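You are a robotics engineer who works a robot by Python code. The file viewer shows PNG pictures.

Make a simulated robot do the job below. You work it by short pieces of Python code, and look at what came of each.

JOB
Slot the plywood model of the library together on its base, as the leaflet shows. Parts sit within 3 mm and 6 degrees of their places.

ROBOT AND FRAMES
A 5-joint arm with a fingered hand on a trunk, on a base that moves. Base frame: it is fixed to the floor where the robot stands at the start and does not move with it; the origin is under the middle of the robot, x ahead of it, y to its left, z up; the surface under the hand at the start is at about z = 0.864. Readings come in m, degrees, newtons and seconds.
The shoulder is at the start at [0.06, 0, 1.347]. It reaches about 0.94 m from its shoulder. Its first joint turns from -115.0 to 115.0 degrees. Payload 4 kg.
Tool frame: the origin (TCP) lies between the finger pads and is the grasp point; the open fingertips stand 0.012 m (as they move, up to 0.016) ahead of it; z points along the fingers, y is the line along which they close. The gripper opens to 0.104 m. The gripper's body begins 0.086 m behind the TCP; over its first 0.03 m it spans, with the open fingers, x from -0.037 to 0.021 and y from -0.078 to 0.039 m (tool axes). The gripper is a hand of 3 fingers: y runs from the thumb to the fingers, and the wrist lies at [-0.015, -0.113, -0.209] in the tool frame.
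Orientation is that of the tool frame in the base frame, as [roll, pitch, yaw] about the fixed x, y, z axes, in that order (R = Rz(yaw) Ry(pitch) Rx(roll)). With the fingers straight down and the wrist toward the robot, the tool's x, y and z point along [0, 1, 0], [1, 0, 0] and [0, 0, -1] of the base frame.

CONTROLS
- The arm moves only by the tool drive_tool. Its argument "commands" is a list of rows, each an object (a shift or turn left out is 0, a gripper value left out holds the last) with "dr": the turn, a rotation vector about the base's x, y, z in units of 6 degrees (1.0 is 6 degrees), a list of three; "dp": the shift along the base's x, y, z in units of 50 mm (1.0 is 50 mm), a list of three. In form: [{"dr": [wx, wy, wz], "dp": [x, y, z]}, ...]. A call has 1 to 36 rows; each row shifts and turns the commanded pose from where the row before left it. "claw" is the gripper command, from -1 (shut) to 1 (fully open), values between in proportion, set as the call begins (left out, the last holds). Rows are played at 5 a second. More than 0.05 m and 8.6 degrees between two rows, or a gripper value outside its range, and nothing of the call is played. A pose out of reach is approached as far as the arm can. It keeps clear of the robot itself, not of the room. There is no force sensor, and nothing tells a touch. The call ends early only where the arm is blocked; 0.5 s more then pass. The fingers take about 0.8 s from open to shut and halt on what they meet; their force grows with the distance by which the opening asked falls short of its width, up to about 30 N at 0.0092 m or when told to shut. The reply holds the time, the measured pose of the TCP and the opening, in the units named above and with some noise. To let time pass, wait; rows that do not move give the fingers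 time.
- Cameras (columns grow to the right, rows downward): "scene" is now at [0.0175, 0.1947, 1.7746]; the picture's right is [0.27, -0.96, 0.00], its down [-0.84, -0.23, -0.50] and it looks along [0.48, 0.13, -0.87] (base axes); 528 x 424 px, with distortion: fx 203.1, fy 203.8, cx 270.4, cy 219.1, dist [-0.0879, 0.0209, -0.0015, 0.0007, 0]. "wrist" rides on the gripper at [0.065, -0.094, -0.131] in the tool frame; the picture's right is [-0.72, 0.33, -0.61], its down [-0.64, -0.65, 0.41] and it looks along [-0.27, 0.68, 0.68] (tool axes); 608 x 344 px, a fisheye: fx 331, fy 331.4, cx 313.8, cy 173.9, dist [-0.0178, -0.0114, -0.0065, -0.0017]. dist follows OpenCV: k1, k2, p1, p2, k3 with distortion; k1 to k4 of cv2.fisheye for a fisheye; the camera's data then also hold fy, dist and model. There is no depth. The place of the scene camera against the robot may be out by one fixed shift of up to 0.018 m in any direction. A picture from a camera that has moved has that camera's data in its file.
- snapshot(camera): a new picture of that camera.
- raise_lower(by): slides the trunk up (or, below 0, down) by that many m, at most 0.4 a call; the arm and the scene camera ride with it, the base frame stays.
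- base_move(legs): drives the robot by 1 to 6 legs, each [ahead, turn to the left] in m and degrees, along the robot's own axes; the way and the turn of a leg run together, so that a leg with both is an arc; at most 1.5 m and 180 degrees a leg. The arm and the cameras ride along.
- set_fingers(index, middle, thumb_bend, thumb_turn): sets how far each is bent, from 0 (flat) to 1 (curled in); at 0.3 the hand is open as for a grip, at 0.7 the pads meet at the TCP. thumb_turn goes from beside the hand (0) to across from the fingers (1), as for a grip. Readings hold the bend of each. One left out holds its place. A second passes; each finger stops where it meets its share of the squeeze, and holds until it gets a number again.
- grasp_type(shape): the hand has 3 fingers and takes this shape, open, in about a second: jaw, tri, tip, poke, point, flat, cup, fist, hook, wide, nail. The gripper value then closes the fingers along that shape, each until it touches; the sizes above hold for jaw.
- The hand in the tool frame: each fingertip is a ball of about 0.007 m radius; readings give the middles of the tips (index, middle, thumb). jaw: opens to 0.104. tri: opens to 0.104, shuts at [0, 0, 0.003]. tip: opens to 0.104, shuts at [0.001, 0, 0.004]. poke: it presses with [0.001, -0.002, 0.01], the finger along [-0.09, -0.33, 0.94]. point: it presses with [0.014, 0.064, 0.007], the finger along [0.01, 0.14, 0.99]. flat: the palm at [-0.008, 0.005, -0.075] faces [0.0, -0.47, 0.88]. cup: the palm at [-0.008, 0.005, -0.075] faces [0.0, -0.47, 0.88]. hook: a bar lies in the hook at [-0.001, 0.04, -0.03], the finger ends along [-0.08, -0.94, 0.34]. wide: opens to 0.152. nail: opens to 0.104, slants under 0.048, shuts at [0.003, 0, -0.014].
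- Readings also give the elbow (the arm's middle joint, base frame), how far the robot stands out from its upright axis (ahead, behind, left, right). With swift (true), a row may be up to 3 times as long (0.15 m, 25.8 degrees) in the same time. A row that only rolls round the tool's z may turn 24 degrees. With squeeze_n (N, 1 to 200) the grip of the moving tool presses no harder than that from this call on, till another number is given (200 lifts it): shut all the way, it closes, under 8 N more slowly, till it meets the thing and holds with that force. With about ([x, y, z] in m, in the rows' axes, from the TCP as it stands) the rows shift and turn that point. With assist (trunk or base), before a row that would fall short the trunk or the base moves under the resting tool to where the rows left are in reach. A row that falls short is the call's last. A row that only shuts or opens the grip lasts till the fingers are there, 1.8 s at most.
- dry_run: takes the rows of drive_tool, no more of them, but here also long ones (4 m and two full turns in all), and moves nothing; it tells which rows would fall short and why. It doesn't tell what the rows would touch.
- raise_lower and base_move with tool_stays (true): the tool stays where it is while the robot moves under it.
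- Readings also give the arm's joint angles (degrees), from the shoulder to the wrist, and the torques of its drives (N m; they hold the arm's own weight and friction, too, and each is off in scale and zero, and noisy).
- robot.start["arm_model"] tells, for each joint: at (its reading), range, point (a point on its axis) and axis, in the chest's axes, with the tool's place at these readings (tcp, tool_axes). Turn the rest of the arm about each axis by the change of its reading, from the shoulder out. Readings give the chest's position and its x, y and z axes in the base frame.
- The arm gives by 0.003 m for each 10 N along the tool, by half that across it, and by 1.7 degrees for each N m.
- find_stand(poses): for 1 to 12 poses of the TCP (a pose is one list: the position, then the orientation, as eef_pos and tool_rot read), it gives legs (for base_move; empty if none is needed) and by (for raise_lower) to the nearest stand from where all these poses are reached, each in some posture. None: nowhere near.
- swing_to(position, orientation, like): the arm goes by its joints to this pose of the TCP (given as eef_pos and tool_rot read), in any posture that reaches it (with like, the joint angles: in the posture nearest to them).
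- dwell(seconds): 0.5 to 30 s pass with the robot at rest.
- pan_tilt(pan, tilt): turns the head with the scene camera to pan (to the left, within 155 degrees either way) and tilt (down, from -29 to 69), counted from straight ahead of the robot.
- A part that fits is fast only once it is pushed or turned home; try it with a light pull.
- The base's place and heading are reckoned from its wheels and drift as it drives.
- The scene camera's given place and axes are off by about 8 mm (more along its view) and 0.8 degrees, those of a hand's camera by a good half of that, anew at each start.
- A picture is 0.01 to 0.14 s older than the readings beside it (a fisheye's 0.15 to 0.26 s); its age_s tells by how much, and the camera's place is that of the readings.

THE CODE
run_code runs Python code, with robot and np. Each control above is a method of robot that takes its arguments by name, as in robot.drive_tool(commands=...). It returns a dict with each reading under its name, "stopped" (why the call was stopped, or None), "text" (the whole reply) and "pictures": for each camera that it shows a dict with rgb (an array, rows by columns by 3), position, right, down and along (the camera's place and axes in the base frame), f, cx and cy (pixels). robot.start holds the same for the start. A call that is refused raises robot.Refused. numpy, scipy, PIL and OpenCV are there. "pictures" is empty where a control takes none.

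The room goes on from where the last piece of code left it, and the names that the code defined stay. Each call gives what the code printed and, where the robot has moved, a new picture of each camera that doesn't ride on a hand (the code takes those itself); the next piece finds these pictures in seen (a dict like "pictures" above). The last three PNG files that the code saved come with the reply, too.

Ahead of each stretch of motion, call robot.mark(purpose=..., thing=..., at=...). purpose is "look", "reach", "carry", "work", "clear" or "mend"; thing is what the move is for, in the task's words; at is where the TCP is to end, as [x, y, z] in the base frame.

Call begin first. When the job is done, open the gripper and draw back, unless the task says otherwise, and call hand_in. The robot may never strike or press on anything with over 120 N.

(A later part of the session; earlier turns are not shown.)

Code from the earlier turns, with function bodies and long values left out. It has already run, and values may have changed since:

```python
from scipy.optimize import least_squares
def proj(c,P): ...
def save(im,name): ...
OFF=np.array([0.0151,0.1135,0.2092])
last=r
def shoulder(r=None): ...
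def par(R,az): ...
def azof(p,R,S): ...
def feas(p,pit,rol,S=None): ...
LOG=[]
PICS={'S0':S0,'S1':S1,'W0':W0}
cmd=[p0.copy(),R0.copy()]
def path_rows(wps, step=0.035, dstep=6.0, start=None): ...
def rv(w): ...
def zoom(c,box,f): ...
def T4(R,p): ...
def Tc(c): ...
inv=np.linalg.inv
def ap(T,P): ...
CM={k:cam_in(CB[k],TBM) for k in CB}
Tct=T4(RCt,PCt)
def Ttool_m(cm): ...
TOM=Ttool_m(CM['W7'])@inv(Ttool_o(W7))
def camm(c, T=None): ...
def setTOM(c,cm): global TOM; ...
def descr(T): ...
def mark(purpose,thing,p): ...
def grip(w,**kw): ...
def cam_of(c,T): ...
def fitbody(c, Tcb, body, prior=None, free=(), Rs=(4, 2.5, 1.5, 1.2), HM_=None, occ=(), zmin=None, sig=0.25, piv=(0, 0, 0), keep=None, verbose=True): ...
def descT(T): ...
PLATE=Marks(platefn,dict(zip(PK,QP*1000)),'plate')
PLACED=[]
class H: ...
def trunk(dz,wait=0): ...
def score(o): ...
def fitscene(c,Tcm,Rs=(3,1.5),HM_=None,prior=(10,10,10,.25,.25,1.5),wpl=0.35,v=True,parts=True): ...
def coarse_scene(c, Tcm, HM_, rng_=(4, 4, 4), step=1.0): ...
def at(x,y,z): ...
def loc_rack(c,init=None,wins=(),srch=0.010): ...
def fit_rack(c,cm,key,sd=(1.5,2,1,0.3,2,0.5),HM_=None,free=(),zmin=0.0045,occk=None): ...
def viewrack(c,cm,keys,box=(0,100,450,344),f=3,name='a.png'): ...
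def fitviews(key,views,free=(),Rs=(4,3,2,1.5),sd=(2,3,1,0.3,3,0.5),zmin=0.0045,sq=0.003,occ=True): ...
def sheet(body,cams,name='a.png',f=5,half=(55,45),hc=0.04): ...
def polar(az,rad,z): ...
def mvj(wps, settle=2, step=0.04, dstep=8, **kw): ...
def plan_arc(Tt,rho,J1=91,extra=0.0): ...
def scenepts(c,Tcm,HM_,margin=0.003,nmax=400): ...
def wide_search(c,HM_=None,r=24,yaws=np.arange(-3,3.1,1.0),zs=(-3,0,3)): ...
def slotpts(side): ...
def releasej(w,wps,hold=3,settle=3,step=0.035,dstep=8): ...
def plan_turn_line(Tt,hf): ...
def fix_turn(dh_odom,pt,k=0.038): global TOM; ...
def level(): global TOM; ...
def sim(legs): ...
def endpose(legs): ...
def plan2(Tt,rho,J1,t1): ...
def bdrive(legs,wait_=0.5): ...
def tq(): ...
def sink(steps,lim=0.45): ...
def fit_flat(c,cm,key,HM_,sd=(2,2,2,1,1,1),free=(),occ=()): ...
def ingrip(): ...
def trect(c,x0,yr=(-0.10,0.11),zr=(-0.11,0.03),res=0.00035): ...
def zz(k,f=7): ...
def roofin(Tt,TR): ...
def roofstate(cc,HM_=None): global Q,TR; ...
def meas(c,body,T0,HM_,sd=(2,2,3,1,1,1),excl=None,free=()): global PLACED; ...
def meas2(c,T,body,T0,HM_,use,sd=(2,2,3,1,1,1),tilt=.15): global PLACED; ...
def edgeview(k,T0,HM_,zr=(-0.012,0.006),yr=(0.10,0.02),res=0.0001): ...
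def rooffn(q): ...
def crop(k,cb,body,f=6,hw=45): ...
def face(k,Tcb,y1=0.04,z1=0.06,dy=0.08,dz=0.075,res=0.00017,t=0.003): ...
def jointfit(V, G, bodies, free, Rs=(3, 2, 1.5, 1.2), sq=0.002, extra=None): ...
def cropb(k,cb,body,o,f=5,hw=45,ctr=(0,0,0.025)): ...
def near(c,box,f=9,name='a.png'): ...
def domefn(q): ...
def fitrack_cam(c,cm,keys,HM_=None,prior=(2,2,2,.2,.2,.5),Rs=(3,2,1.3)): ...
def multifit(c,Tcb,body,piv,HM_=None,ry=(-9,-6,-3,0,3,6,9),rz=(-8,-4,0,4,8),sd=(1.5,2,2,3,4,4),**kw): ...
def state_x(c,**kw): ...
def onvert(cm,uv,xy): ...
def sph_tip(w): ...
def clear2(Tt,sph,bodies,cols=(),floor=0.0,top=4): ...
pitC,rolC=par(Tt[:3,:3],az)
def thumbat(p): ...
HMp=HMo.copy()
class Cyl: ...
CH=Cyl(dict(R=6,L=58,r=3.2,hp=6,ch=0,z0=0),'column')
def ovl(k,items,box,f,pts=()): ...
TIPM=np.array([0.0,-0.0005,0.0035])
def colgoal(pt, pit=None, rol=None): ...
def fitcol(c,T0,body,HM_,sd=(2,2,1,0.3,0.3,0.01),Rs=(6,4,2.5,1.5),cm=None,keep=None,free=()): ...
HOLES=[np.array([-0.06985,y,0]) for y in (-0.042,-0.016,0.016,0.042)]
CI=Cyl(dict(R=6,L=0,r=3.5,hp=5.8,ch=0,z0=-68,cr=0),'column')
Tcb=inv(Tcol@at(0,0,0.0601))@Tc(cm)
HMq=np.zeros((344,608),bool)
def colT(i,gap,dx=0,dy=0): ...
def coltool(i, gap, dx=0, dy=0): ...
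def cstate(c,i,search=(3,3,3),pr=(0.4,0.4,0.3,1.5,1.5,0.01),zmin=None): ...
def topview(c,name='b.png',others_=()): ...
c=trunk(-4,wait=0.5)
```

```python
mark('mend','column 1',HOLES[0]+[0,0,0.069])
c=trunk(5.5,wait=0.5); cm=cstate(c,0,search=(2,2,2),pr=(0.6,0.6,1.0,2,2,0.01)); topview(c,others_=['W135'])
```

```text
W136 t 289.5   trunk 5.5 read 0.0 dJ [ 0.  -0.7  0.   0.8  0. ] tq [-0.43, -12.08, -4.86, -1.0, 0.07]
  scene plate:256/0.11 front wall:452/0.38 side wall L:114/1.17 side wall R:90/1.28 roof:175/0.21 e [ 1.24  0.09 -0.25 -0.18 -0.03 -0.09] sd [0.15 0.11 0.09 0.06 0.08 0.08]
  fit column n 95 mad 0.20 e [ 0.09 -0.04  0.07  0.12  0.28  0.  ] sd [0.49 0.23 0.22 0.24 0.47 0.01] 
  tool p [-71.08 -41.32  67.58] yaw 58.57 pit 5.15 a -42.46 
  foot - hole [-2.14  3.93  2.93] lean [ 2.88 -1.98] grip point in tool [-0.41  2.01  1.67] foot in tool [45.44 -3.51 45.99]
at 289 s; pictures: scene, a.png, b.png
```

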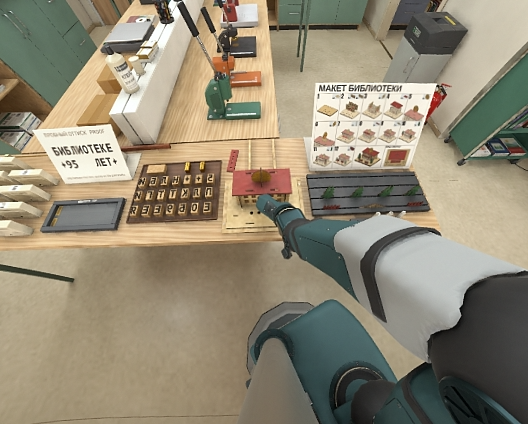

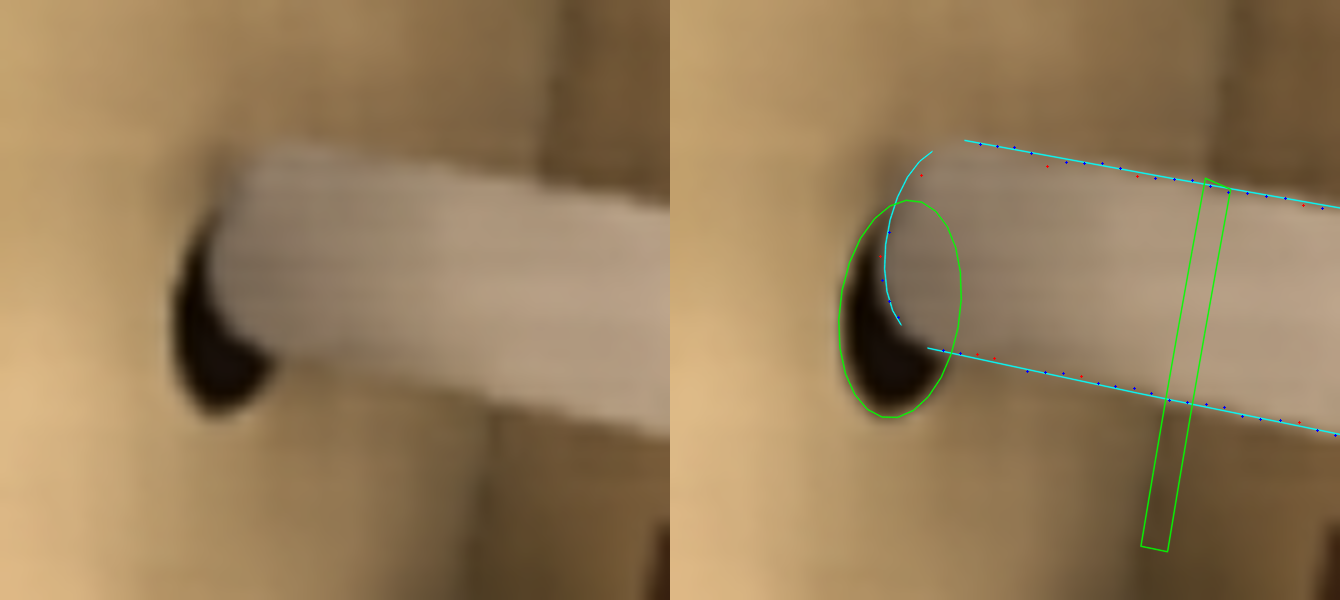

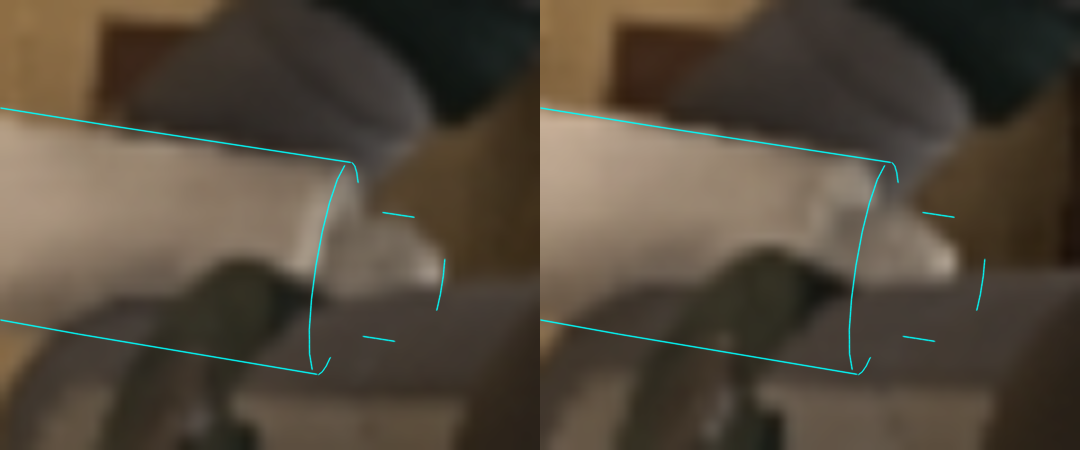

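```python
LC=0.0703; CI.q.update(z0=-LC*1e3); KC=(0,0,-LC); GREF=np.array([1.0,1.12,2.42])*1e-3
def colfit(c,T=None,zmin=None,pr=(0.5,0.5,0.15,3,3,0.01),v=True):
    # keeps the grip point near GREF; tries several leans
    Ttp=Tct@inv(H.Tcb); res=[]
    for a,b in ((0,0),(2,0),(-2,0),(0,2),(0,-2)):
        R=Ttp[:3,:3]@rv(np.radians([a,b,0])); Tb=inv(T4(R,GREF-R@np.array(CI.piv)))@Tct
        keep=None if zmin is None else (lambda P,k:ap(T@inv(Tb),P)[:,2]>zmin)
        Tb,o,cov=fitbody(c,Tb,CI,prior=pr,Rs=(4,2.5,1.5,1.2),HM_=HMq,piv=CI.piv,keep=keep,verbose=False); res.append((score(o),Tb,o))
    res.sort(key=lambda x:-x[0]); H.Tcb,H.o=res[0][1:]; H.Ttp=Tct@inv(H.Tcb)
    if v: print('  col',[(round(s,1),(ap(Tct@inv(Tb),KC)*1e3).round(1).tolist()) for s,Tb,o in res[:3]],'mad %.2f'%np.median(np.abs(H.o['r'])))
def cstate(c,i,search=(3,3,3),zmin=None,pr=(0.5,0.5,0.15,3,3,0.01)):
    T=Tc(camm(c)); T=coarse_scene(c,T,HMp,search) if search else T
    T,_=fitscene(c,T,HM_=HMp,wpl=0.25); cm=cam_of(c,T); CM[c['name']]=cm; setTOM(c,cm); colfit(c,T,zmin,pr)
    H.T=T@inv(H.Tcb); H.err=(ap(H.T,KC)-HOLES[i])*1e3
    print('  tool',descr(Ttool_m(cm)),'\n  foot - hole',H.err.round(2),'lean',np.degrees(H.T[:2,2]).round(2),'grip point in tool',(ap(H.Ttp,CI.piv)*1e3).round(2))
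    q=proj(cm,np.array([HOLES[i]]))[0].astype(int); box=(q[0]-18,q[1]-25,q[0]+32,q[1]+25)
    save(np.hstack([zoom(c,box,9),ovl(c['name'],[(CI,H.Tcb,(0,255,255)),(PLATE,T,(0,255,0))],box,9,[H.o]),ovl(c['name'],[(CI,H.Tcb,(0,255,255))],(292,205,342,255),9,[H.o])]),'a.png'); return cm
def coltool(i,gap,dx=0,dy=0,lean=(0,0)):
    Ti=inv(TOM); S=shoulder(); ko=ap(Ti,HOLES[i]+[dx,dy,gap]); kt=ap(H.Ttp,KC); ax=H.Ttp[:3,2]
    def pose(x):
        p=ko+[0,0,0.064]
        for _ in range(6): R=feas(p,x[0],x[1],S); p=ko-R@kt
        return p,feas(p,x[0],x[1],S)
    s=least_squares(lambda x:(TOM[:3,:3]@pose(x)[1]@ax)[:2]*57.3-lean,[pitC,rolC]); p,R=pose(s.x); return ap(TOM,p),s.x[0],s.x[1],TOM@T4(R,p)
cm=cstate(c,0,search=None); level()
W_=[coltool(0,0.0035,0.0015,0.002,(-3,-1)),coltool(0,0.0035,0.002,0,(-9,0))]
for w in W_: print(descr(w[3]),round(w[1],1),round(w[2],1),clear2(w[3],sph_tip(0.012),PLACED,top=2))
c=mvj([w[:3] for w in W_],settle=4,dstep=4); cm=cstate(c,0)
```

```text
scene plate:257/0.11 front wall:451/0.39 side wall L:114/1.18 side wall R:91/1.29 roof:174/0.20 e [-0.02 -0.03  0.01 -0.02  0.   -0.02] sd [0.15 0.11 0.09 0.06 0.08 0.08]
  col [(64.1, [46.6, -3.4, 47.6]), (64.1, [46.6, -3.4, 47.6]), (64.0, [46.6, -3.4, 47.6])] mad 0.20
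  tool p [-71.06 -41.33  67.56] yaw 58.59 pit 5.16 a -42.46 
  foot - hole [-1.72  4.08  0.94] lean [ 1.71 -2.16] grip point in tool [1.2  1.35 2.32]
p [-73.29 -42.1   69.99] yaw 60.71 pit 6.55 a -47.18 24.9 -55.7 [(11.1, 'roof', 'middle'), (21.3, 'front wall', 'index')]
p [-79.72 -42.99  69.13] yaw 63.32 pit 8.33 a -53.14 30.2 -59.1 [(17.4, 'roof', 'index'), (27.9, 'front wall', 'index')]
W137 t 291.3   open 0.0062 J [-84.0, 20.8, 138.5, -46.9, -59.0]
  scene plate:267/0.14 front wall:474/0.31 side wall L:118/0.85 side wall R:137/1.04 roof:131/0.39 e [ 0.23  0.18  0.05 -0.16  0.08  0.23] sd [0.18 0.13 0.08 0.05 0.07 0.09]
  col [(68.8, [46.0, -2.4, 48.3]), (68.8, [46.0, -2.4, 48.3]), (68.8, [46.0, -2.3, 48.3])] mad 0.20
  tool p [-79.29 -42.08  69.39] yaw 63.15 pit 8.93 a -53.25 
  foot - hole [4.05 1.93 4.06] lean [-10.69  -0.86] grip point in tool [1.41 1.26 2.12]
at 291 s; pictures: scene, a.png
```

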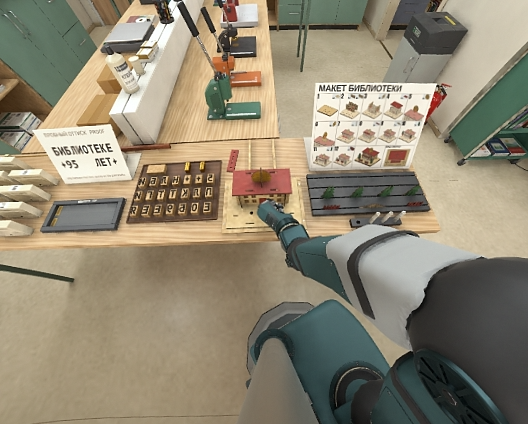

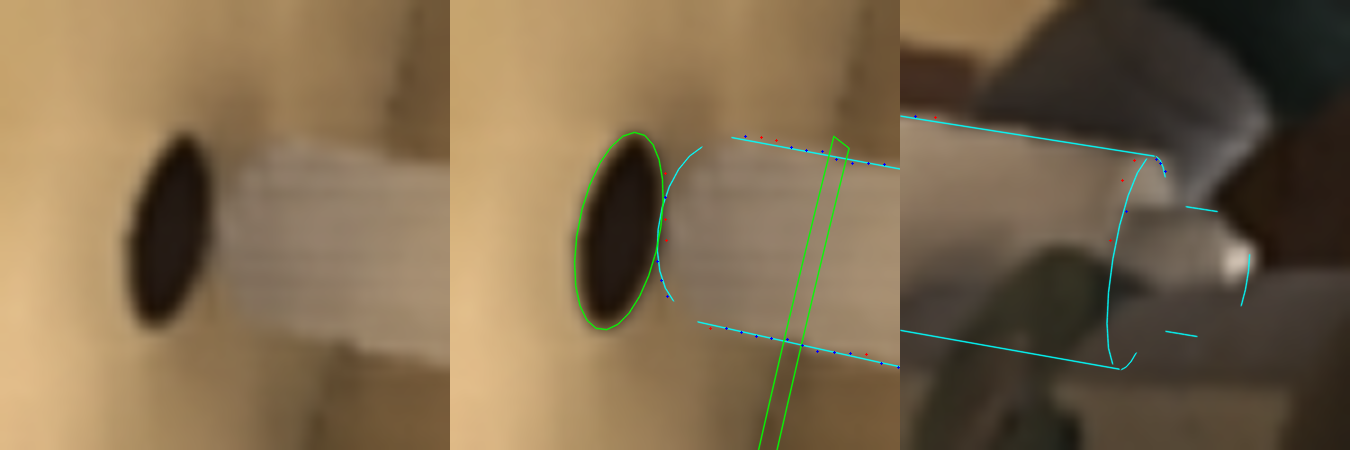

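```python
box=(186,198,226,236)
def enh(k):
    im=zoom(PICS[k],box,9).astype(float); return im
ims=[ovl(k,[(CI,H.Tcb,(0,255,255))],box,9) for k in ('W131','W133','W136','W137')]
def blue(k):
    im=zoom(PICS[k],box,9).astype(float); b=im[...,2]/(im.sum(-1)+10); return np.repeat(np.clip((b-0.17)/0.14*255,0,255)[...,None],3,-1).astype(np.uint8)
save(np.vstack([np.hstack(ims),np.hstack([blue(k) for k in ('W131','W133','W136','W137')])]),'a.png')
```

```text
at 291 s; pictures: a.png
```

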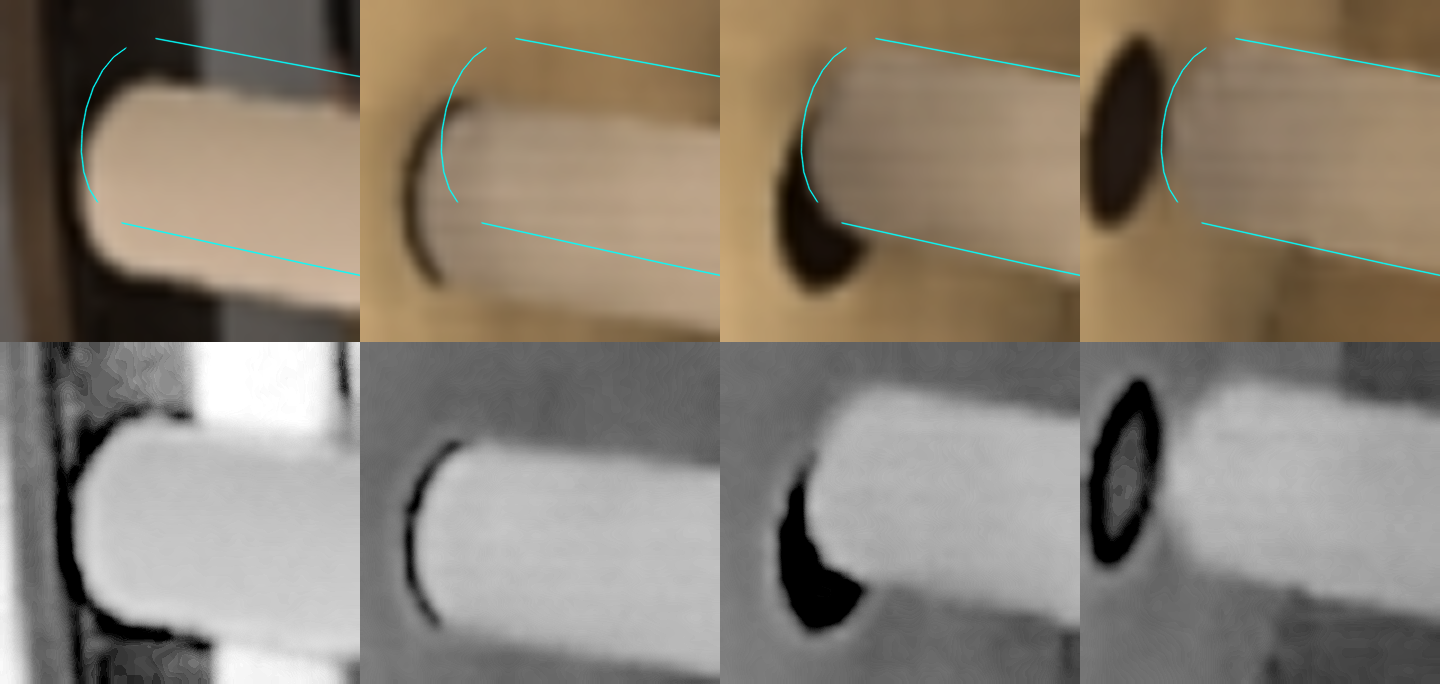

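```python
level(); mark('work','column 1',HOLES[0]+[0,0,0.058]); t0=tq()
Lh=(-10.5,0)
W_=[coltool(0,0.0015,0.0027,0,Lh),coltool(0,-0.0008,0.0022,0,Lh),coltool(0,-0.0014,0.0005,0,Lh),coltool(0,-0.0017,-0.0015,0,Lh)]
c=mvj([w[:3] for w in W_],settle=3); print((tq()-t0).round(2)); cm=cstate(c,0,zmin=0.001)
```

```text
W138 t 292.8   open 0.0057 J [-84.1, 21.1, 139.5, -47.8, -60.0]
[0.01 0.45 0.27 0.02 0.01]
  scene plate:248/0.16 front wall:442/0.29 side wall L:107/0.79 side wall R:132/0.75 roof:88/0.44 e [-0.91 -0.56  0.74 -0.2   0.12  0.1 ] sd [0.22 0.16 0.09 0.05 0.07 0.11]
  col [(56.0, [46.4, -3.4, 47.7]), (55.0, [46.3, -3.3, 47.8]), (54.7, [46.0, -3.0, 48.1])] mad 0.20
  tool p [-85.65 -43.38  64.47] yaw 63.57 pit 7.93 a -53.66 
  foot - hole [-3.5  -1.14 -1.03] lean [-9.33  0.54] grip point in tool [1.07 1.28 2.35]
at 293 s; pictures: scene, a.png
```

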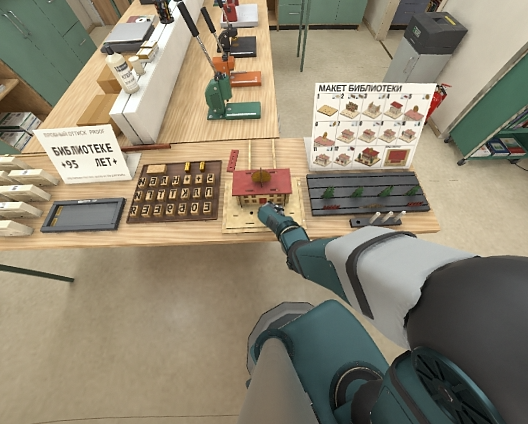

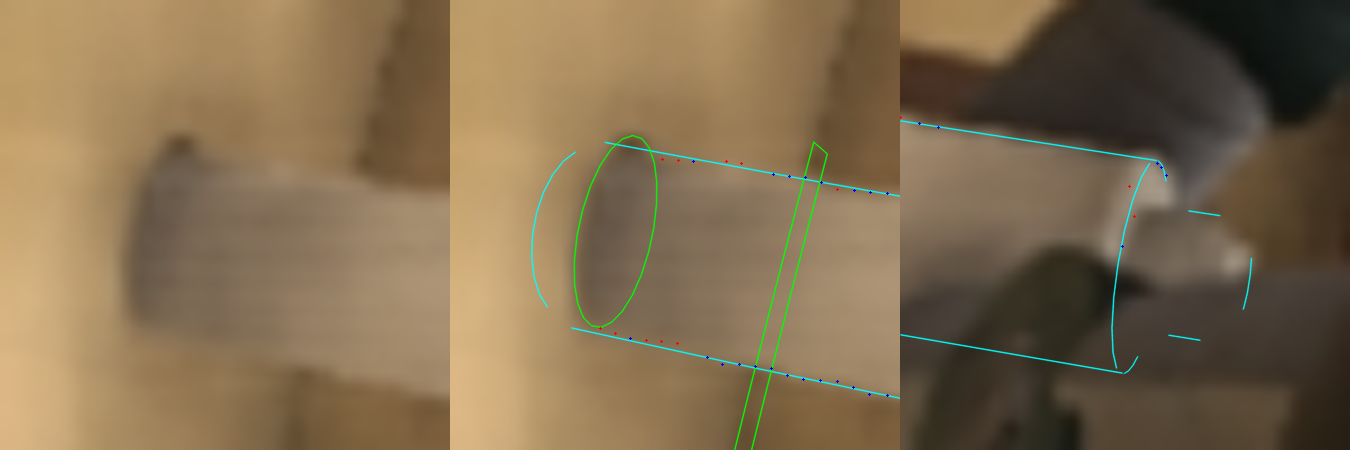

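```python
def setfoot(c,i,f):
    Tt=Ttool_m(CM[c['name']]); g=ap(H.Ttp,CI.piv); ft=ap(inv(Tt),HOLES[i]+np.array(f)*1e-3); a=(g-ft)/np.linalg.norm(g-ft); z=H.Ttp[:3,2]
    R=rv(np.cross(z,a))@H.Ttp[:3,:3]; H.Ttp=T4(R,g-R@np.array(CI.piv)); H.Tcb=inv(H.Ttp)@Tct; print('  lean',np.degrees((Tt@H.Ttp)[:2,2]).round(1),'foot',((ap(Tt@H.Ttp,KC)-HOLES[i])*1e3).round(2))
setfoot(c,0,(-0.3,-0.4,-1.2)); level()
W_=[coltool(0,-0.0018,-0.0008,0,(-8,0)),coltool(0,-0.0024,-0.0008,0,(-4.5,0)),coltool(0,-0.0032,-0.0006,0,(-1.5,0)),coltool(0,-0.0045,-0.0002,0,(0,0))]
for w in W_[-1:]: print(descr(w[3]),round(w[1],1),round(w[2],1),clear2(w[3],sph_tip(0.012),PLACED,top=2))
c=mvj([w[:3] for w in W_],settle=3); print((tq()-t0).round(2)); cm=cstate(c,0,zmin=0.001)
```

```text
lean [-12.   -0.1] foot [-0.46 -0.4  -0.45]
p [-71.45 -42.77  62.19] yaw 59.57 pit 2.32 a -42.85 18.9 -55.2 [(1.9, 'roof', 'middle'), (16.9, 'front wall', 'middle')]
W139 t 294.3   open 0.0063 J [-83.3, 18.9, 131.7, -26.6, -55.0]
[ 0.13  0.06 -0.57  0.1   0.  ]
  scene plate:248/0.12 front wall:429/0.41 side wall L:102/1.08 side wall R:106/1.14 roof:152/0.28 e [-0.58 -1.08  0.62 -0.22  0.08 -0.21] sd [0.16 0.12 0.09 0.07 0.08 0.08]
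  col [(57.0, [44.1, -0.4, 50.1]), (55.7, [44.3, -0.6, 49.8]), (55.7, [44.9, -1.2, 49.3])] mad 0.18
  tool p [-71.34 -43.94  61.91] yaw 59.62 pit 2.73 a -42.72 
  foot - hole [ 1.27 -0.3  -4.73] lean [-1.25 -0.6 ] grip point in tool [1.15 1.39 2.24]
at 294 s; pictures: scene, a.png
```

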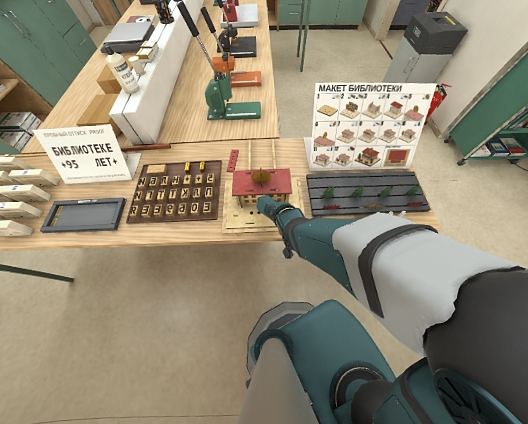

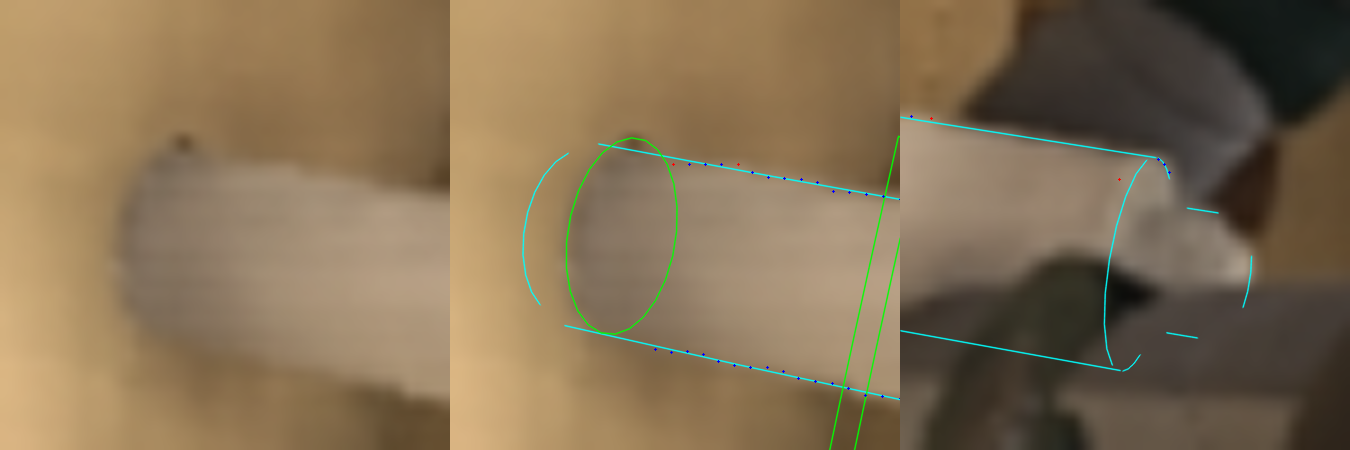

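```python
c=sink([-4.5,-2.6],lim=0.3); cm=cstate(c,0,zmin=0.001); print(ap(H.T,[0,0,0]).round(4))
```

```text
trunk -4.5 t 294.9 dtq [ 0.02 -0.28  0.25 -0.02 -0.01] 
  trunk -2.6 t 295.5 dtq [0.28 1.83 1.31 0.48 0.04] 
W140 t 296.0 tq [-0.19, -10.45, -2.98, -0.24, 0.11]
  scene plate:259/0.14 front wall:415/0.50 side wall L:101/1.06 side wall R:90/1.24 roof:142/0.31 e [-0.2  -0.71  0.58 -0.06 -0.01 -0.02] sd [0.16 0.13 0.09 0.06 0.08 0.08]
  col [(49.5, [45.0, -1.9, 49.1]), (49.4, [44.8, -1.6, 49.3]), (49.2, [44.9, -1.8, 49.2])] mad 0.20
  tool p [-70.68 -43.39  56.82] yaw 59.64 pit 2.92 a -42.88 
  foot - hole [ 0.29 -0.31 -9.77] lean [ 0.48 -0.11] grip point in tool [0.92 1.54 2.39]
[-0.069  -0.0425  0.0605]
at 296 s; pictures: scene, a.png
```

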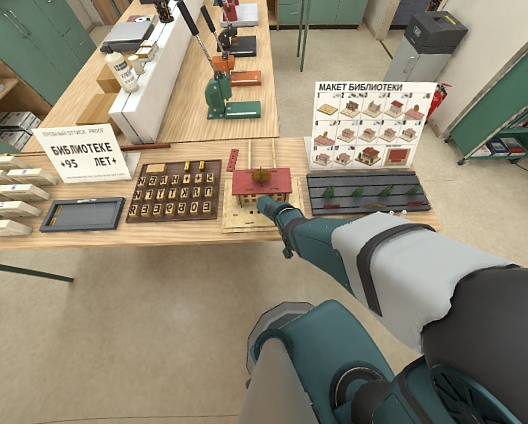

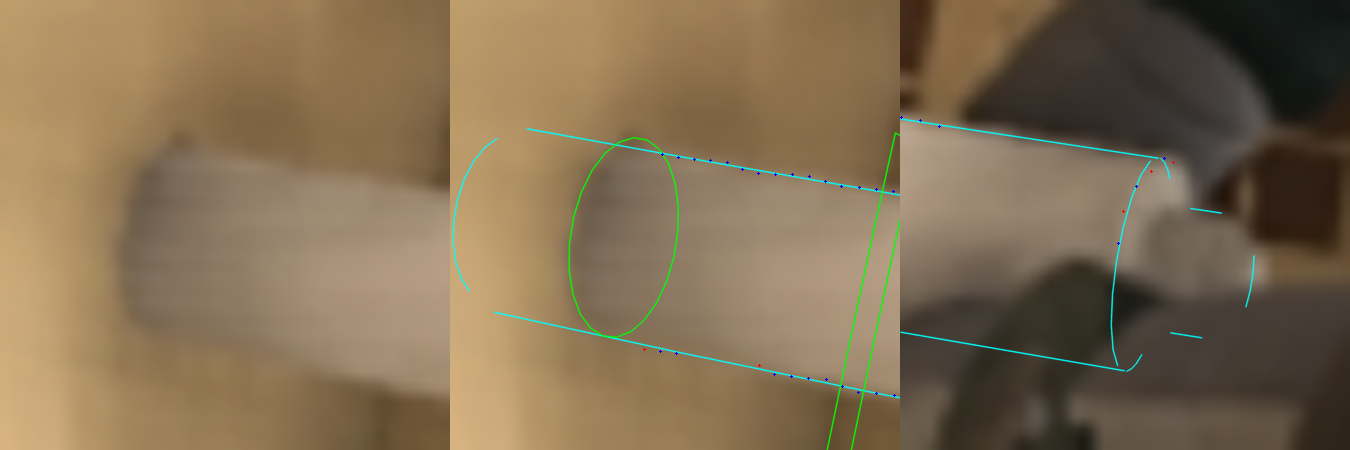

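```python
SET=[(-0.06985,-0.042,0.0612)]
COLT=[np.array([-0.1237,-0.3245-0.0447*i,0.0622]) for i in range(4)]
def to_next(i,w=0.024):
    global c
    level(); p=ap(TOM,cmd[0]); pit,rol=par(cmd[1],azof(cmd[0],cmd[1],shoulder())); H.body=None
    top=COLT[i]; mark('reach','column %d'%(i+1),top-[0,0,0.003])
    c=releasej(w,[(p+[-0.013,0.007,0.021],pit,rol,0.013),((-0.108,p[1]-0.015,0.098),pitC,rolC,0.03),((-0.132,top[1]+0.07,0.105),pitC,rolC,0.048),((top[0]-0.002,top[1]+0.015,0.092),pitC,rolC,0.03),(colgoal(top+[0,0,0.02]),pitC,rolC,0.016)],hold=3,settle=4)
    return c
def seecol(c,i,sd=(3,3,2,0.3,0.3,0.01),T0=None,Rs=(9,6,4,2.5,1.5)):
    cm=camm(c); CM[c['name']]=cm; T0=at(*(COLT[i]-[0,0,0.0601])) if T0 is None else T0
    best=None
    for dy in (0,-0.003,0.003):
        Tb,o,cov=fitbody(c,inv(at(0,dy,0)@T0)@Tc(cm),CH,prior=sd,Rs=Rs,HM_=HMp,verbose=False)
        if best is None or score(o)>best[0]: best=(score(o),Tb,o)
    _,Tb,o=best; T=Tc(cm)@inv(Tb); Tt=Ttool_m(cm)
    print('  n',len(o['r']),'mad %.2f'%np.median(np.abs(o['r'])),descT(T),'tips mid in column frame',(ap(inv(T)@Tt,TIPM)*1e3).round(2))
    save(ovl(c['name'],[(CH,Tb,(0,255,0))],(165,170,355,300),6,[o]),'a.png'); return T
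c=to_next(1); Tcol=seecol(c,1)
```

```text
W141 t 300.9   open 0.0267
  n 111 mad 0.16 p [-124.86 -368.86    0.11] rot [-0.35  0.2   0.  ] tips mid in column frame [-0.02 -0.16 80.06]
at 301 s; pictures: scene, a.png
```

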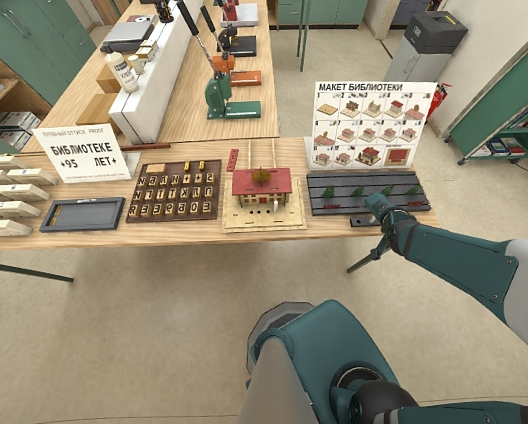

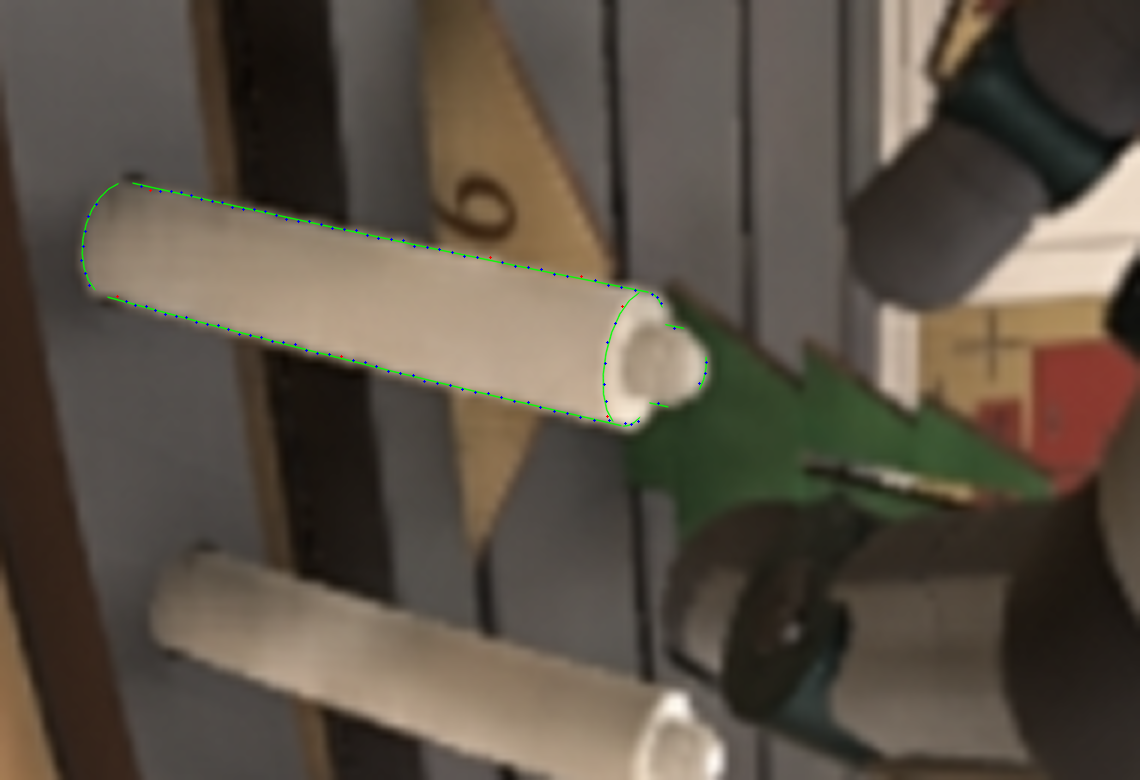

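```python
def pickcol(i,Tcol):
    global c,GREF
    top=ap(Tcol,[0,0,0.0601]); pg=colgoal(top-[0,0,0.006])
    c=mvj([(pg+[0,0,0.010],pitC,rolC,0.016),(pg,pitC,rolC,0.010)],settle=2); Tcol=seecol(c,i,sd=(2,2,1.5,0.3,0.3,0.01),T0=Tcol,Rs=(6,4,2.5,1.5))
    e=ap(inv(Tcol)@Ttool_m(CM[c['name']]),TIPM)
    if np.hypot(e[0],e[1])>0.0028: print('off centre'); return Tcol
    liftcol(i,Tcol); return Tcol
def liftcol(i,Tcol):
    global c,GREF
    c=grip(None,n=4,squeeze_n=10); cm=camm(c); CM[c['name']]=cm
    Tcol,o,Tb=fitcol(c,Tcol,CH,HMq,sd=(1,1,0.5,2,1,0.01)); Tt=Ttool_m(cm); print(descT(Tcol))
    mark('carry','column %d'%(i+1),HOLES[i]+[0,0,0.058]); p=Tt[:3,3]
    c=mvj([(p+[0,0,0.016],pitC,rolC,0.008),(p+[0,0,0.036],pitC,rolC,0.02)],settle=3); print(last['fingertips'])
    Tb=inv(Tcol@at(0,0,0.0601))@Tc(cm)
    for Rs in ((6,4,2,1.3),(2,1.3)): Tb,o,cov=fitbody(c,Tb,CI,prior=(0.7,0.7,0.3,2,2,0.01),Rs=Rs,HM_=HMq,piv=CI.piv)
    H.body=CI; H.Tcb=Tb; H.Ttp=Tct@inv(Tb); GREF=ap(H.Ttp,CI.piv); Tm=Tc(camm(c))@inv(Tb)
    print('lean',np.degrees(Tm[:2,2]).round(1),'grip',(GREF*1e3).round(2),'foot in tool',(ap(H.Ttp,KC)*1e3).round(2))
    save(ovl(c['name'],[(CI,Tb,(0,255,0))],(180,190,345,270),7.5,[o]),'a.png')
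Tcol=pickcol(1,Tcol)
```

```text
W142 t 301.8   open 0.0267 J [-46.2, 13.6, 138.8, -26.0, -56.1]
  n 84 mad 0.18 p [-124.9  -367.92   -0.37] rot [-0.29  0.17  0.  ] tips mid in column frame [-0.78 -1.39 54.03]
W143 t 304.1  open 0.0093 [[0.0005, 0.0113, 0.0036], [-0.0083, -0.0044, -0.0568], [0.0006, -0.0091, 0.0024]] [0.66, 0.99, 0.67, 1.0] tq [-0.21, -10.6, -4.46, -0.91, 0.06]
  fit column n 90 mad 0.22 e [-0.64 -0.45  0.56 -0.75  1.76 -0.  ] sd [0.31 0.21 0.26 0.31 0.52 0.01] 
p [-125.54 -368.37    0.19] rot [-1.05  1.93 -0.  ]
W144 t 305.4   open 0.0093 J [-46.2, 7.3, 138.0, -18.8, -56.2]
[[0.0005, 0.0113, 0.0036], [-0.0074, -0.0037, -0.0579], [0.0004, -0.0101, 0.0018]]
  fit column n 107 mad 0.20 e [-0.08  0.16 -0.01  0.55  2.1   0.  ] sd [0.43 0.26 0.16 0.21 0.34 0.01] 
  fit column n 107 mad 0.20 e [ 0.02 -0.01  0.    0.01  0.03  0.  ] sd [0.45 0.26 0.15 0.21 0.35 0.01] 
lean [4.1 0.5] grip [0.3  1.74 2.6 ] foot in tool [44.11 -2.77 49.44]
at 305 s; pictures: scene, a.png
```

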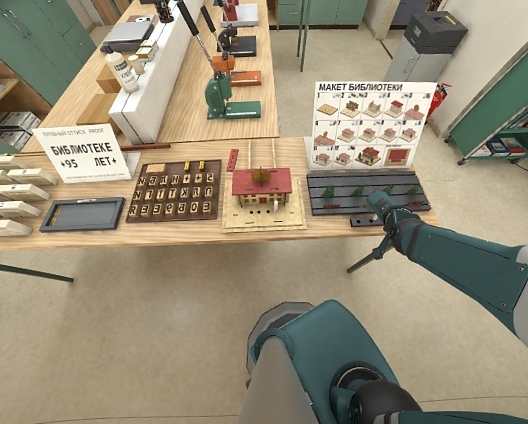

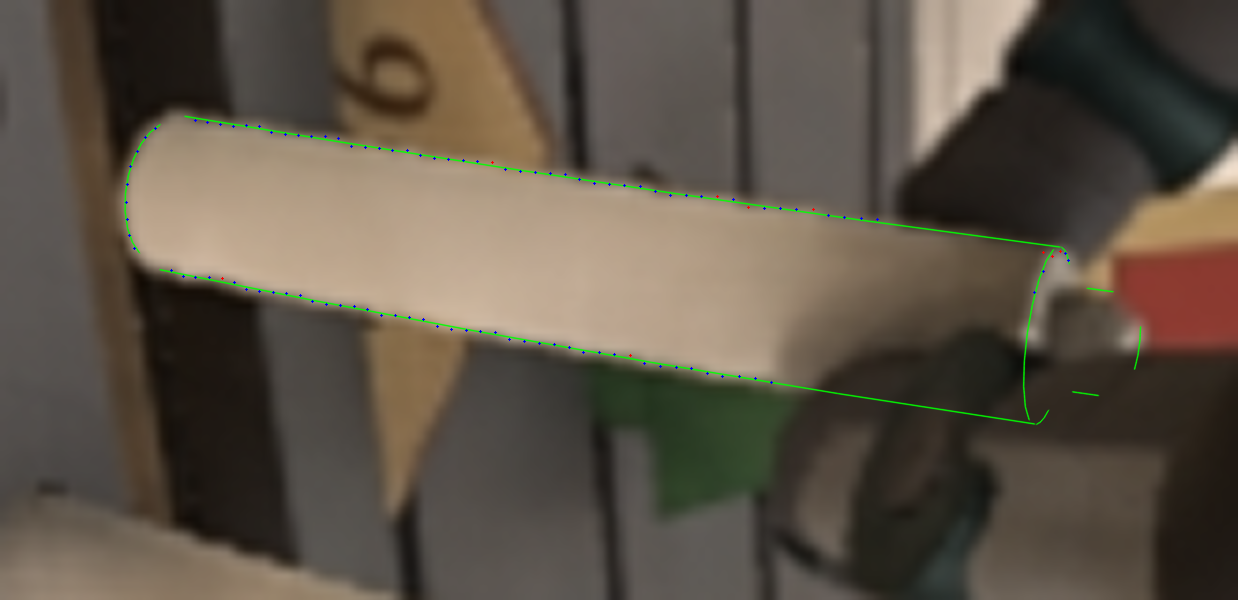

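```python
Lh=(-10,0)
def carrycol(i):
    global c
    level(); y=HOLES[i][1]
    W_=[coltool(i,0.035,-0.058,-0.20-y,(-2,0)),coltool(i,0.024,-0.042,-0.035,(-7,0)),coltool(i,0.012,-0.014,-0.005,(-10,0)),coltool(i,0.005,0.002,0,Lh)]
    for w in W_[1:]+[coltool(i,-0.009)]: print(descr(w[3]),round(w[1],1),round(w[2],1),clear2(w[3],sph_tip(0.009),PLACED,SET,top=2))
    c=mvj([w[:3]+(st,) for w,st in zip(W_,(0.042,0.046,0.028,0.012))],settle=4); return cstate(c,i,search=(5,5,5))
cm=carrycol(1)
```

```text
p [-122.2   -51.91   89.5 ] yaw 62.20 pit 7.34 a -49.30 26.9 -56.8 [(38.6, 'col0', 'index'), (57.4, 'roof', 'index')]
p [-97.6  -22.03  76.87] yaw 65.61 pit 8.26 a -52.25 29.6 -58.5 [(20.8, 'col0', 'thumb'), (33.5, 'roof', 'index')]
p [-81.6  -17.03  69.87] yaw 65.44 pit 8.29 a -52.24 29.6 -58.5 [(6.8, 'col0', 'thumb'), (19.8, 'roof', 'index')]
p [-72.11 -16.92  57.27] yaw 61.73 pit 4.03 a -43.08 20.3 -54.0 [(0.9, 'col0', 'thumb'), (3.3, 'roof', 'middle')]
W145 t 307.2  ['out of reach, approached as far as the arm can: row 4 (row 4: joint 3 at its end (1 is at the shoulder); short by 0.03 m and 4.0 degrees)'] open 0.0097 J [-62.7, 2.6, 146.8, -27.7, -54.3]
  scene plate:18/0.20 front wall:52/0.38 back wall:17/1.38 side wall R:147/0.21 roof:69/0.37 e [ 1.43  0.19  0.31 -0.05  0.02 -0.42] sd [1.12 0.43 0.55 0.21 0.21 0.35]
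  col [(82.0, [44.4, -3.1, 49.2]), (82.0, [44.4, -3.1, 49.2]), (82.0, [44.4, -3.1, 49.1])] mad 0.16
  tool p [-129.16 -231.99   99.4 ] yaw 39.19 pit 4.67 a -43.93 
  foot - hole [ -56.16 -216.2    33.19] lean [-0.61  0.27] grip point in tool [0.36 1.81 2.51]
at 307 s; pictures: scene, a.png
```

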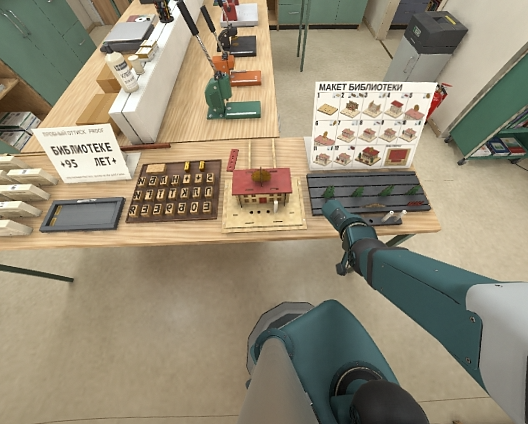

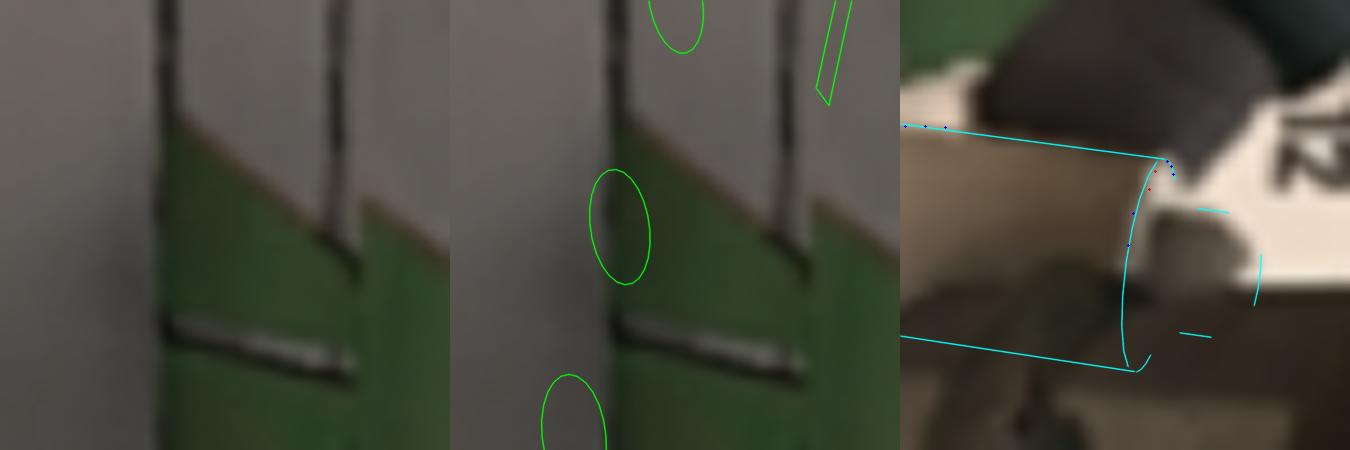

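```python
setTOM(PICS['W140'],CM['W140']); level()
def wdist(wps,step=0.04,dstep=8):
    rows,pp,RR=path_rows([(ap(inv(TOM),w[0]),)+tuple(w[1:]) for w in wps],step,dstep); p,R=np.array(cmd[0]),cmd[1]; S=shoulder(); D=[]
    for r_ in rows: p=p+np.array(r_['dp'])*0.05; R=rv(np.radians(np.array(r_['dr'])*6))@R; D.append(np.linalg.norm(p-R@OFF-S))
    return np.round(D,3)
print('now',np.linalg.norm(cmd[0]-cmd[1]@OFF-shoulder()))
def carrycol(i,go=True):
    global c
    level(); y=HOLES[i][1]
    W_=[coltool(i,0.042,-0.036,-0.20-y,(2,0)),coltool(i,0.030,-0.036,-0.10-y,(-2,0)),coltool(i,0.022,-0.034,-0.025,(-7,0)),coltool(i,0.012,-0.012,-0.004,(-10,0)),coltool(i,0.005,0.002,0,Lh)]
    for w in W_[1:3]: print(descr(w[3]),round(w[1],1),round(w[2],1),clear2(w[3],sph_tip(0.009),PLACED,SET,top=2))
    wps=[w[:3]+(st,) for w,st in zip(W_,(0.044,0.048,0.044,0.03,0.012))]; D=wdist(wps); print(D)
    if D.min()<0.252 or not go: return None
    c=mvj(wps,settle=4); return cstate(c,i,search=(5,5,5))
cm=carrycol(1)
```

```text
now 0.27118592003150177
p [-110.49 -100.74   96.11] yaw 54.48 pit 5.54 a -44.96 22.7 -54.5 [(45.2, 'roof', 'index'), (48.7, 'side wall R', 'index')]
p [-114.13  -42.06   87.47] yaw 63.05 pit 7.59 a -49.60 27.3 -56.9 [(31.7, 'col0', 'index'), (49.4, 'roof', 'index')]
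[0.305 0.299 0.295 0.294 0.292 0.291 0.309 0.316 0.324]
W146 t 309.9   open 0.0106 J [-86.5, 19.3, 137.3, -43.2, -58.5]
  scene plate:246/0.13 front wall:486/0.31 side wall L:117/0.96 side wall R:134/0.87 roof:110/0.36 e [-0.53  0.    0.08 -0.25  0.06  0.14] sd [0.2  0.15 0.09 0.06 0.07 0.1 ]
  col [(62.0, [45.0, -0.4, 48.8]), (61.7, [43.8, 0.9, 50.0]), (61.4, [45.0, -0.4, 48.9])] mad 0.20
  tool p [-81.72 -18.31  74.46] yaw 65.27 pit 8.46 a -52.26 
  foot - hole [2.05 1.46 9.62] lean [-10.21  -2.59] grip point in tool [0.34 1.55 2.63]
at 310 s; pictures: scene, a.png
```

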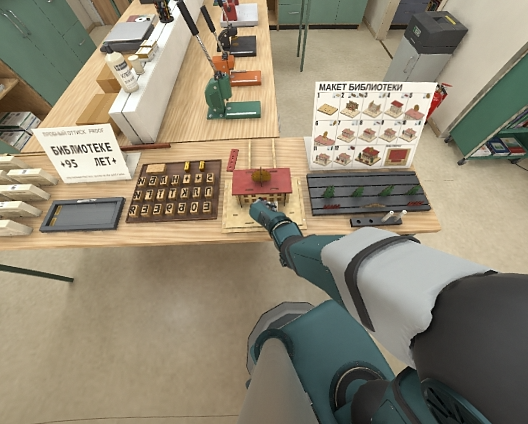

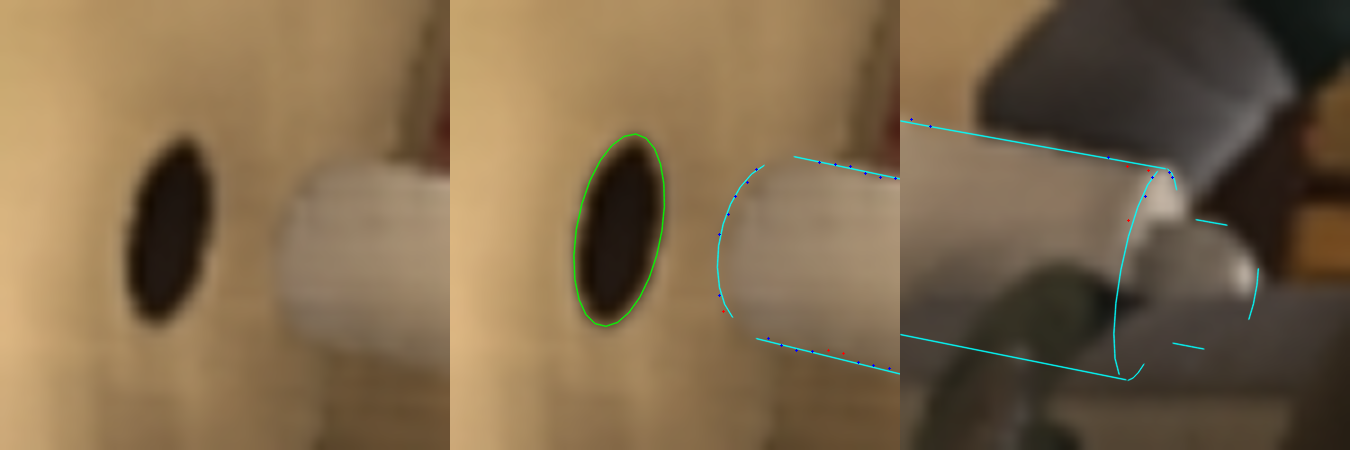

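```python
def hook(i,x0=0.0024,x1=-0.0018):
    global c,t0
    level(); mark('work','column %d'%(i+1),HOLES[i]+[0,0,0.058]); t0=tq(); Lh=(-10.5,0)
    W_=[coltool(i,0.002,x0+0.0003,0,Lh)+(0.005,),coltool(i,-0.0008,x0,0,Lh),coltool(i,-0.0014,(x0+x1)/2,0,Lh),coltool(i,-0.0017,x1,0,Lh)]
    c=mvj([w[:3]+w[4:] for w in W_],settle=3); print((tq()-t0).round(2)); return cstate(c,i,zmin=0.001)
cm=hook(1)
```

```text
W147 t 312.0   open 0.0098 J [-87.0, 21.0, 137.6, -44.6, -61.1]
[ 0.08 -0.03  0.29  0.12  0.02]
  scene plate:231/0.15 front wall:401/0.37 side wall L:110/0.89 side wall R:119/0.54 roof:40/0.66 e [ 0.6  -0.41 -0.46 -0.07  0.02  0.26] sd [0.25 0.17 0.11 0.07 0.07 0.12]
  col [(47.1, [42.8, -0.1, 50.8]), (46.9, [42.9, -0.1, 50.8]), (46.9, [43.1, -0.3, 50.6])] mad 0.22
  tool p [-85.79 -16.53  63.08] yaw 66.78 pit 6.37 a -53.62 
  foot - hole [ 1.15 -0.13 -1.14] lean [-13.05   0.47] grip point in tool [0.34 1.63 2.59]
at 312 s; pictures: scene, a.png
```

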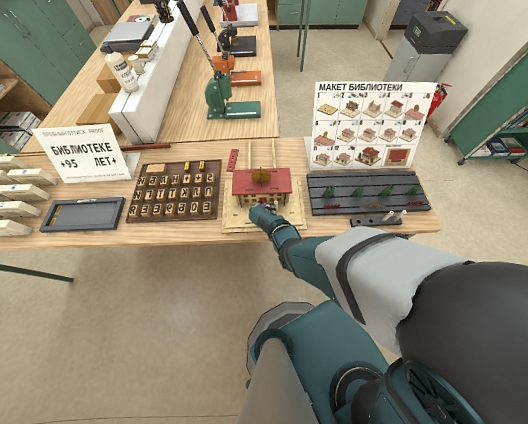

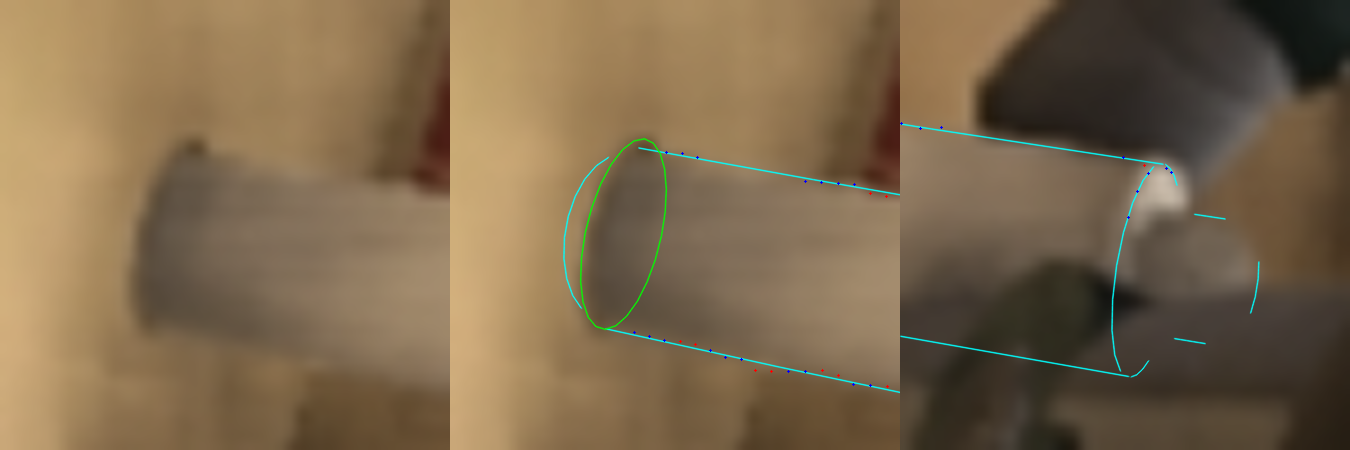

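```python
def upright(i,zend=-0.007):
    global c
    setfoot(c,i,(-0.3,H.err[1].clip(-0.4,0.4),-1.2)); level()
    W_=[coltool(i,-0.0018,-0.0008,0,(-8.5,0)),coltool(i,-0.0024,-0.0008,0,(-5,0)),coltool(i,-0.0032,-0.0006,0,(-1.8,0)),coltool(i,-0.0048,-0.0002,0,(-0.3,0)),coltool(i,zend,0,0,(0,0))]
    print(descr(W_[-1][3]),clear2(W_[-1][3],sph_tip(0.009),PLACED,SET,top=2))
    c=mvj([w[:3] for w in W_],settle=3); print((tq()-t0).round(2)); return cstate(c,i,zmin=0.001)
cm=upright(1)
```

```text
lean [-11.8   0.5] foot [-0.25 -0.13 -1.45]
p [-71.97 -16.79  59.38] yaw 61.90 pit 2.03 a -42.51 [(0.9, 'col0', 'thumb'), (2.6, 'roof', 'middle')]
W148 t 314.1   open 0.0001 J [-86.0, 19.9, 129.9, -25.5, -55.2]
[ 0.08 -0.44 -0.66  0.09 -0.02]
  scene plate:229/0.12 front wall:329/0.33 side wall L:111/1.17 side wall R:108/0.98 roof:76/0.43 e [-0.2  -0.2   0.31 -0.09  0.08 -0.22] sd [0.18 0.15 0.12 0.08 0.09 0.1 ]
  col [(3.9, [43.5, 3.3, 50.2]), (3.7, [45.5, 1.4, 48.3]), (3.5, [44.1, -1.3, 49.6])] mad 0.29
  tool p [-70.35 -17.28  58.41] yaw 62.22 pit 2.37 a -42.74 
  foot - hole [ 4.22  3.11 -7.77] lean [-2.17 -2.84] grip point in tool [0.35 2.04 2.52]
at 314 s; pictures: scene, a.png
```

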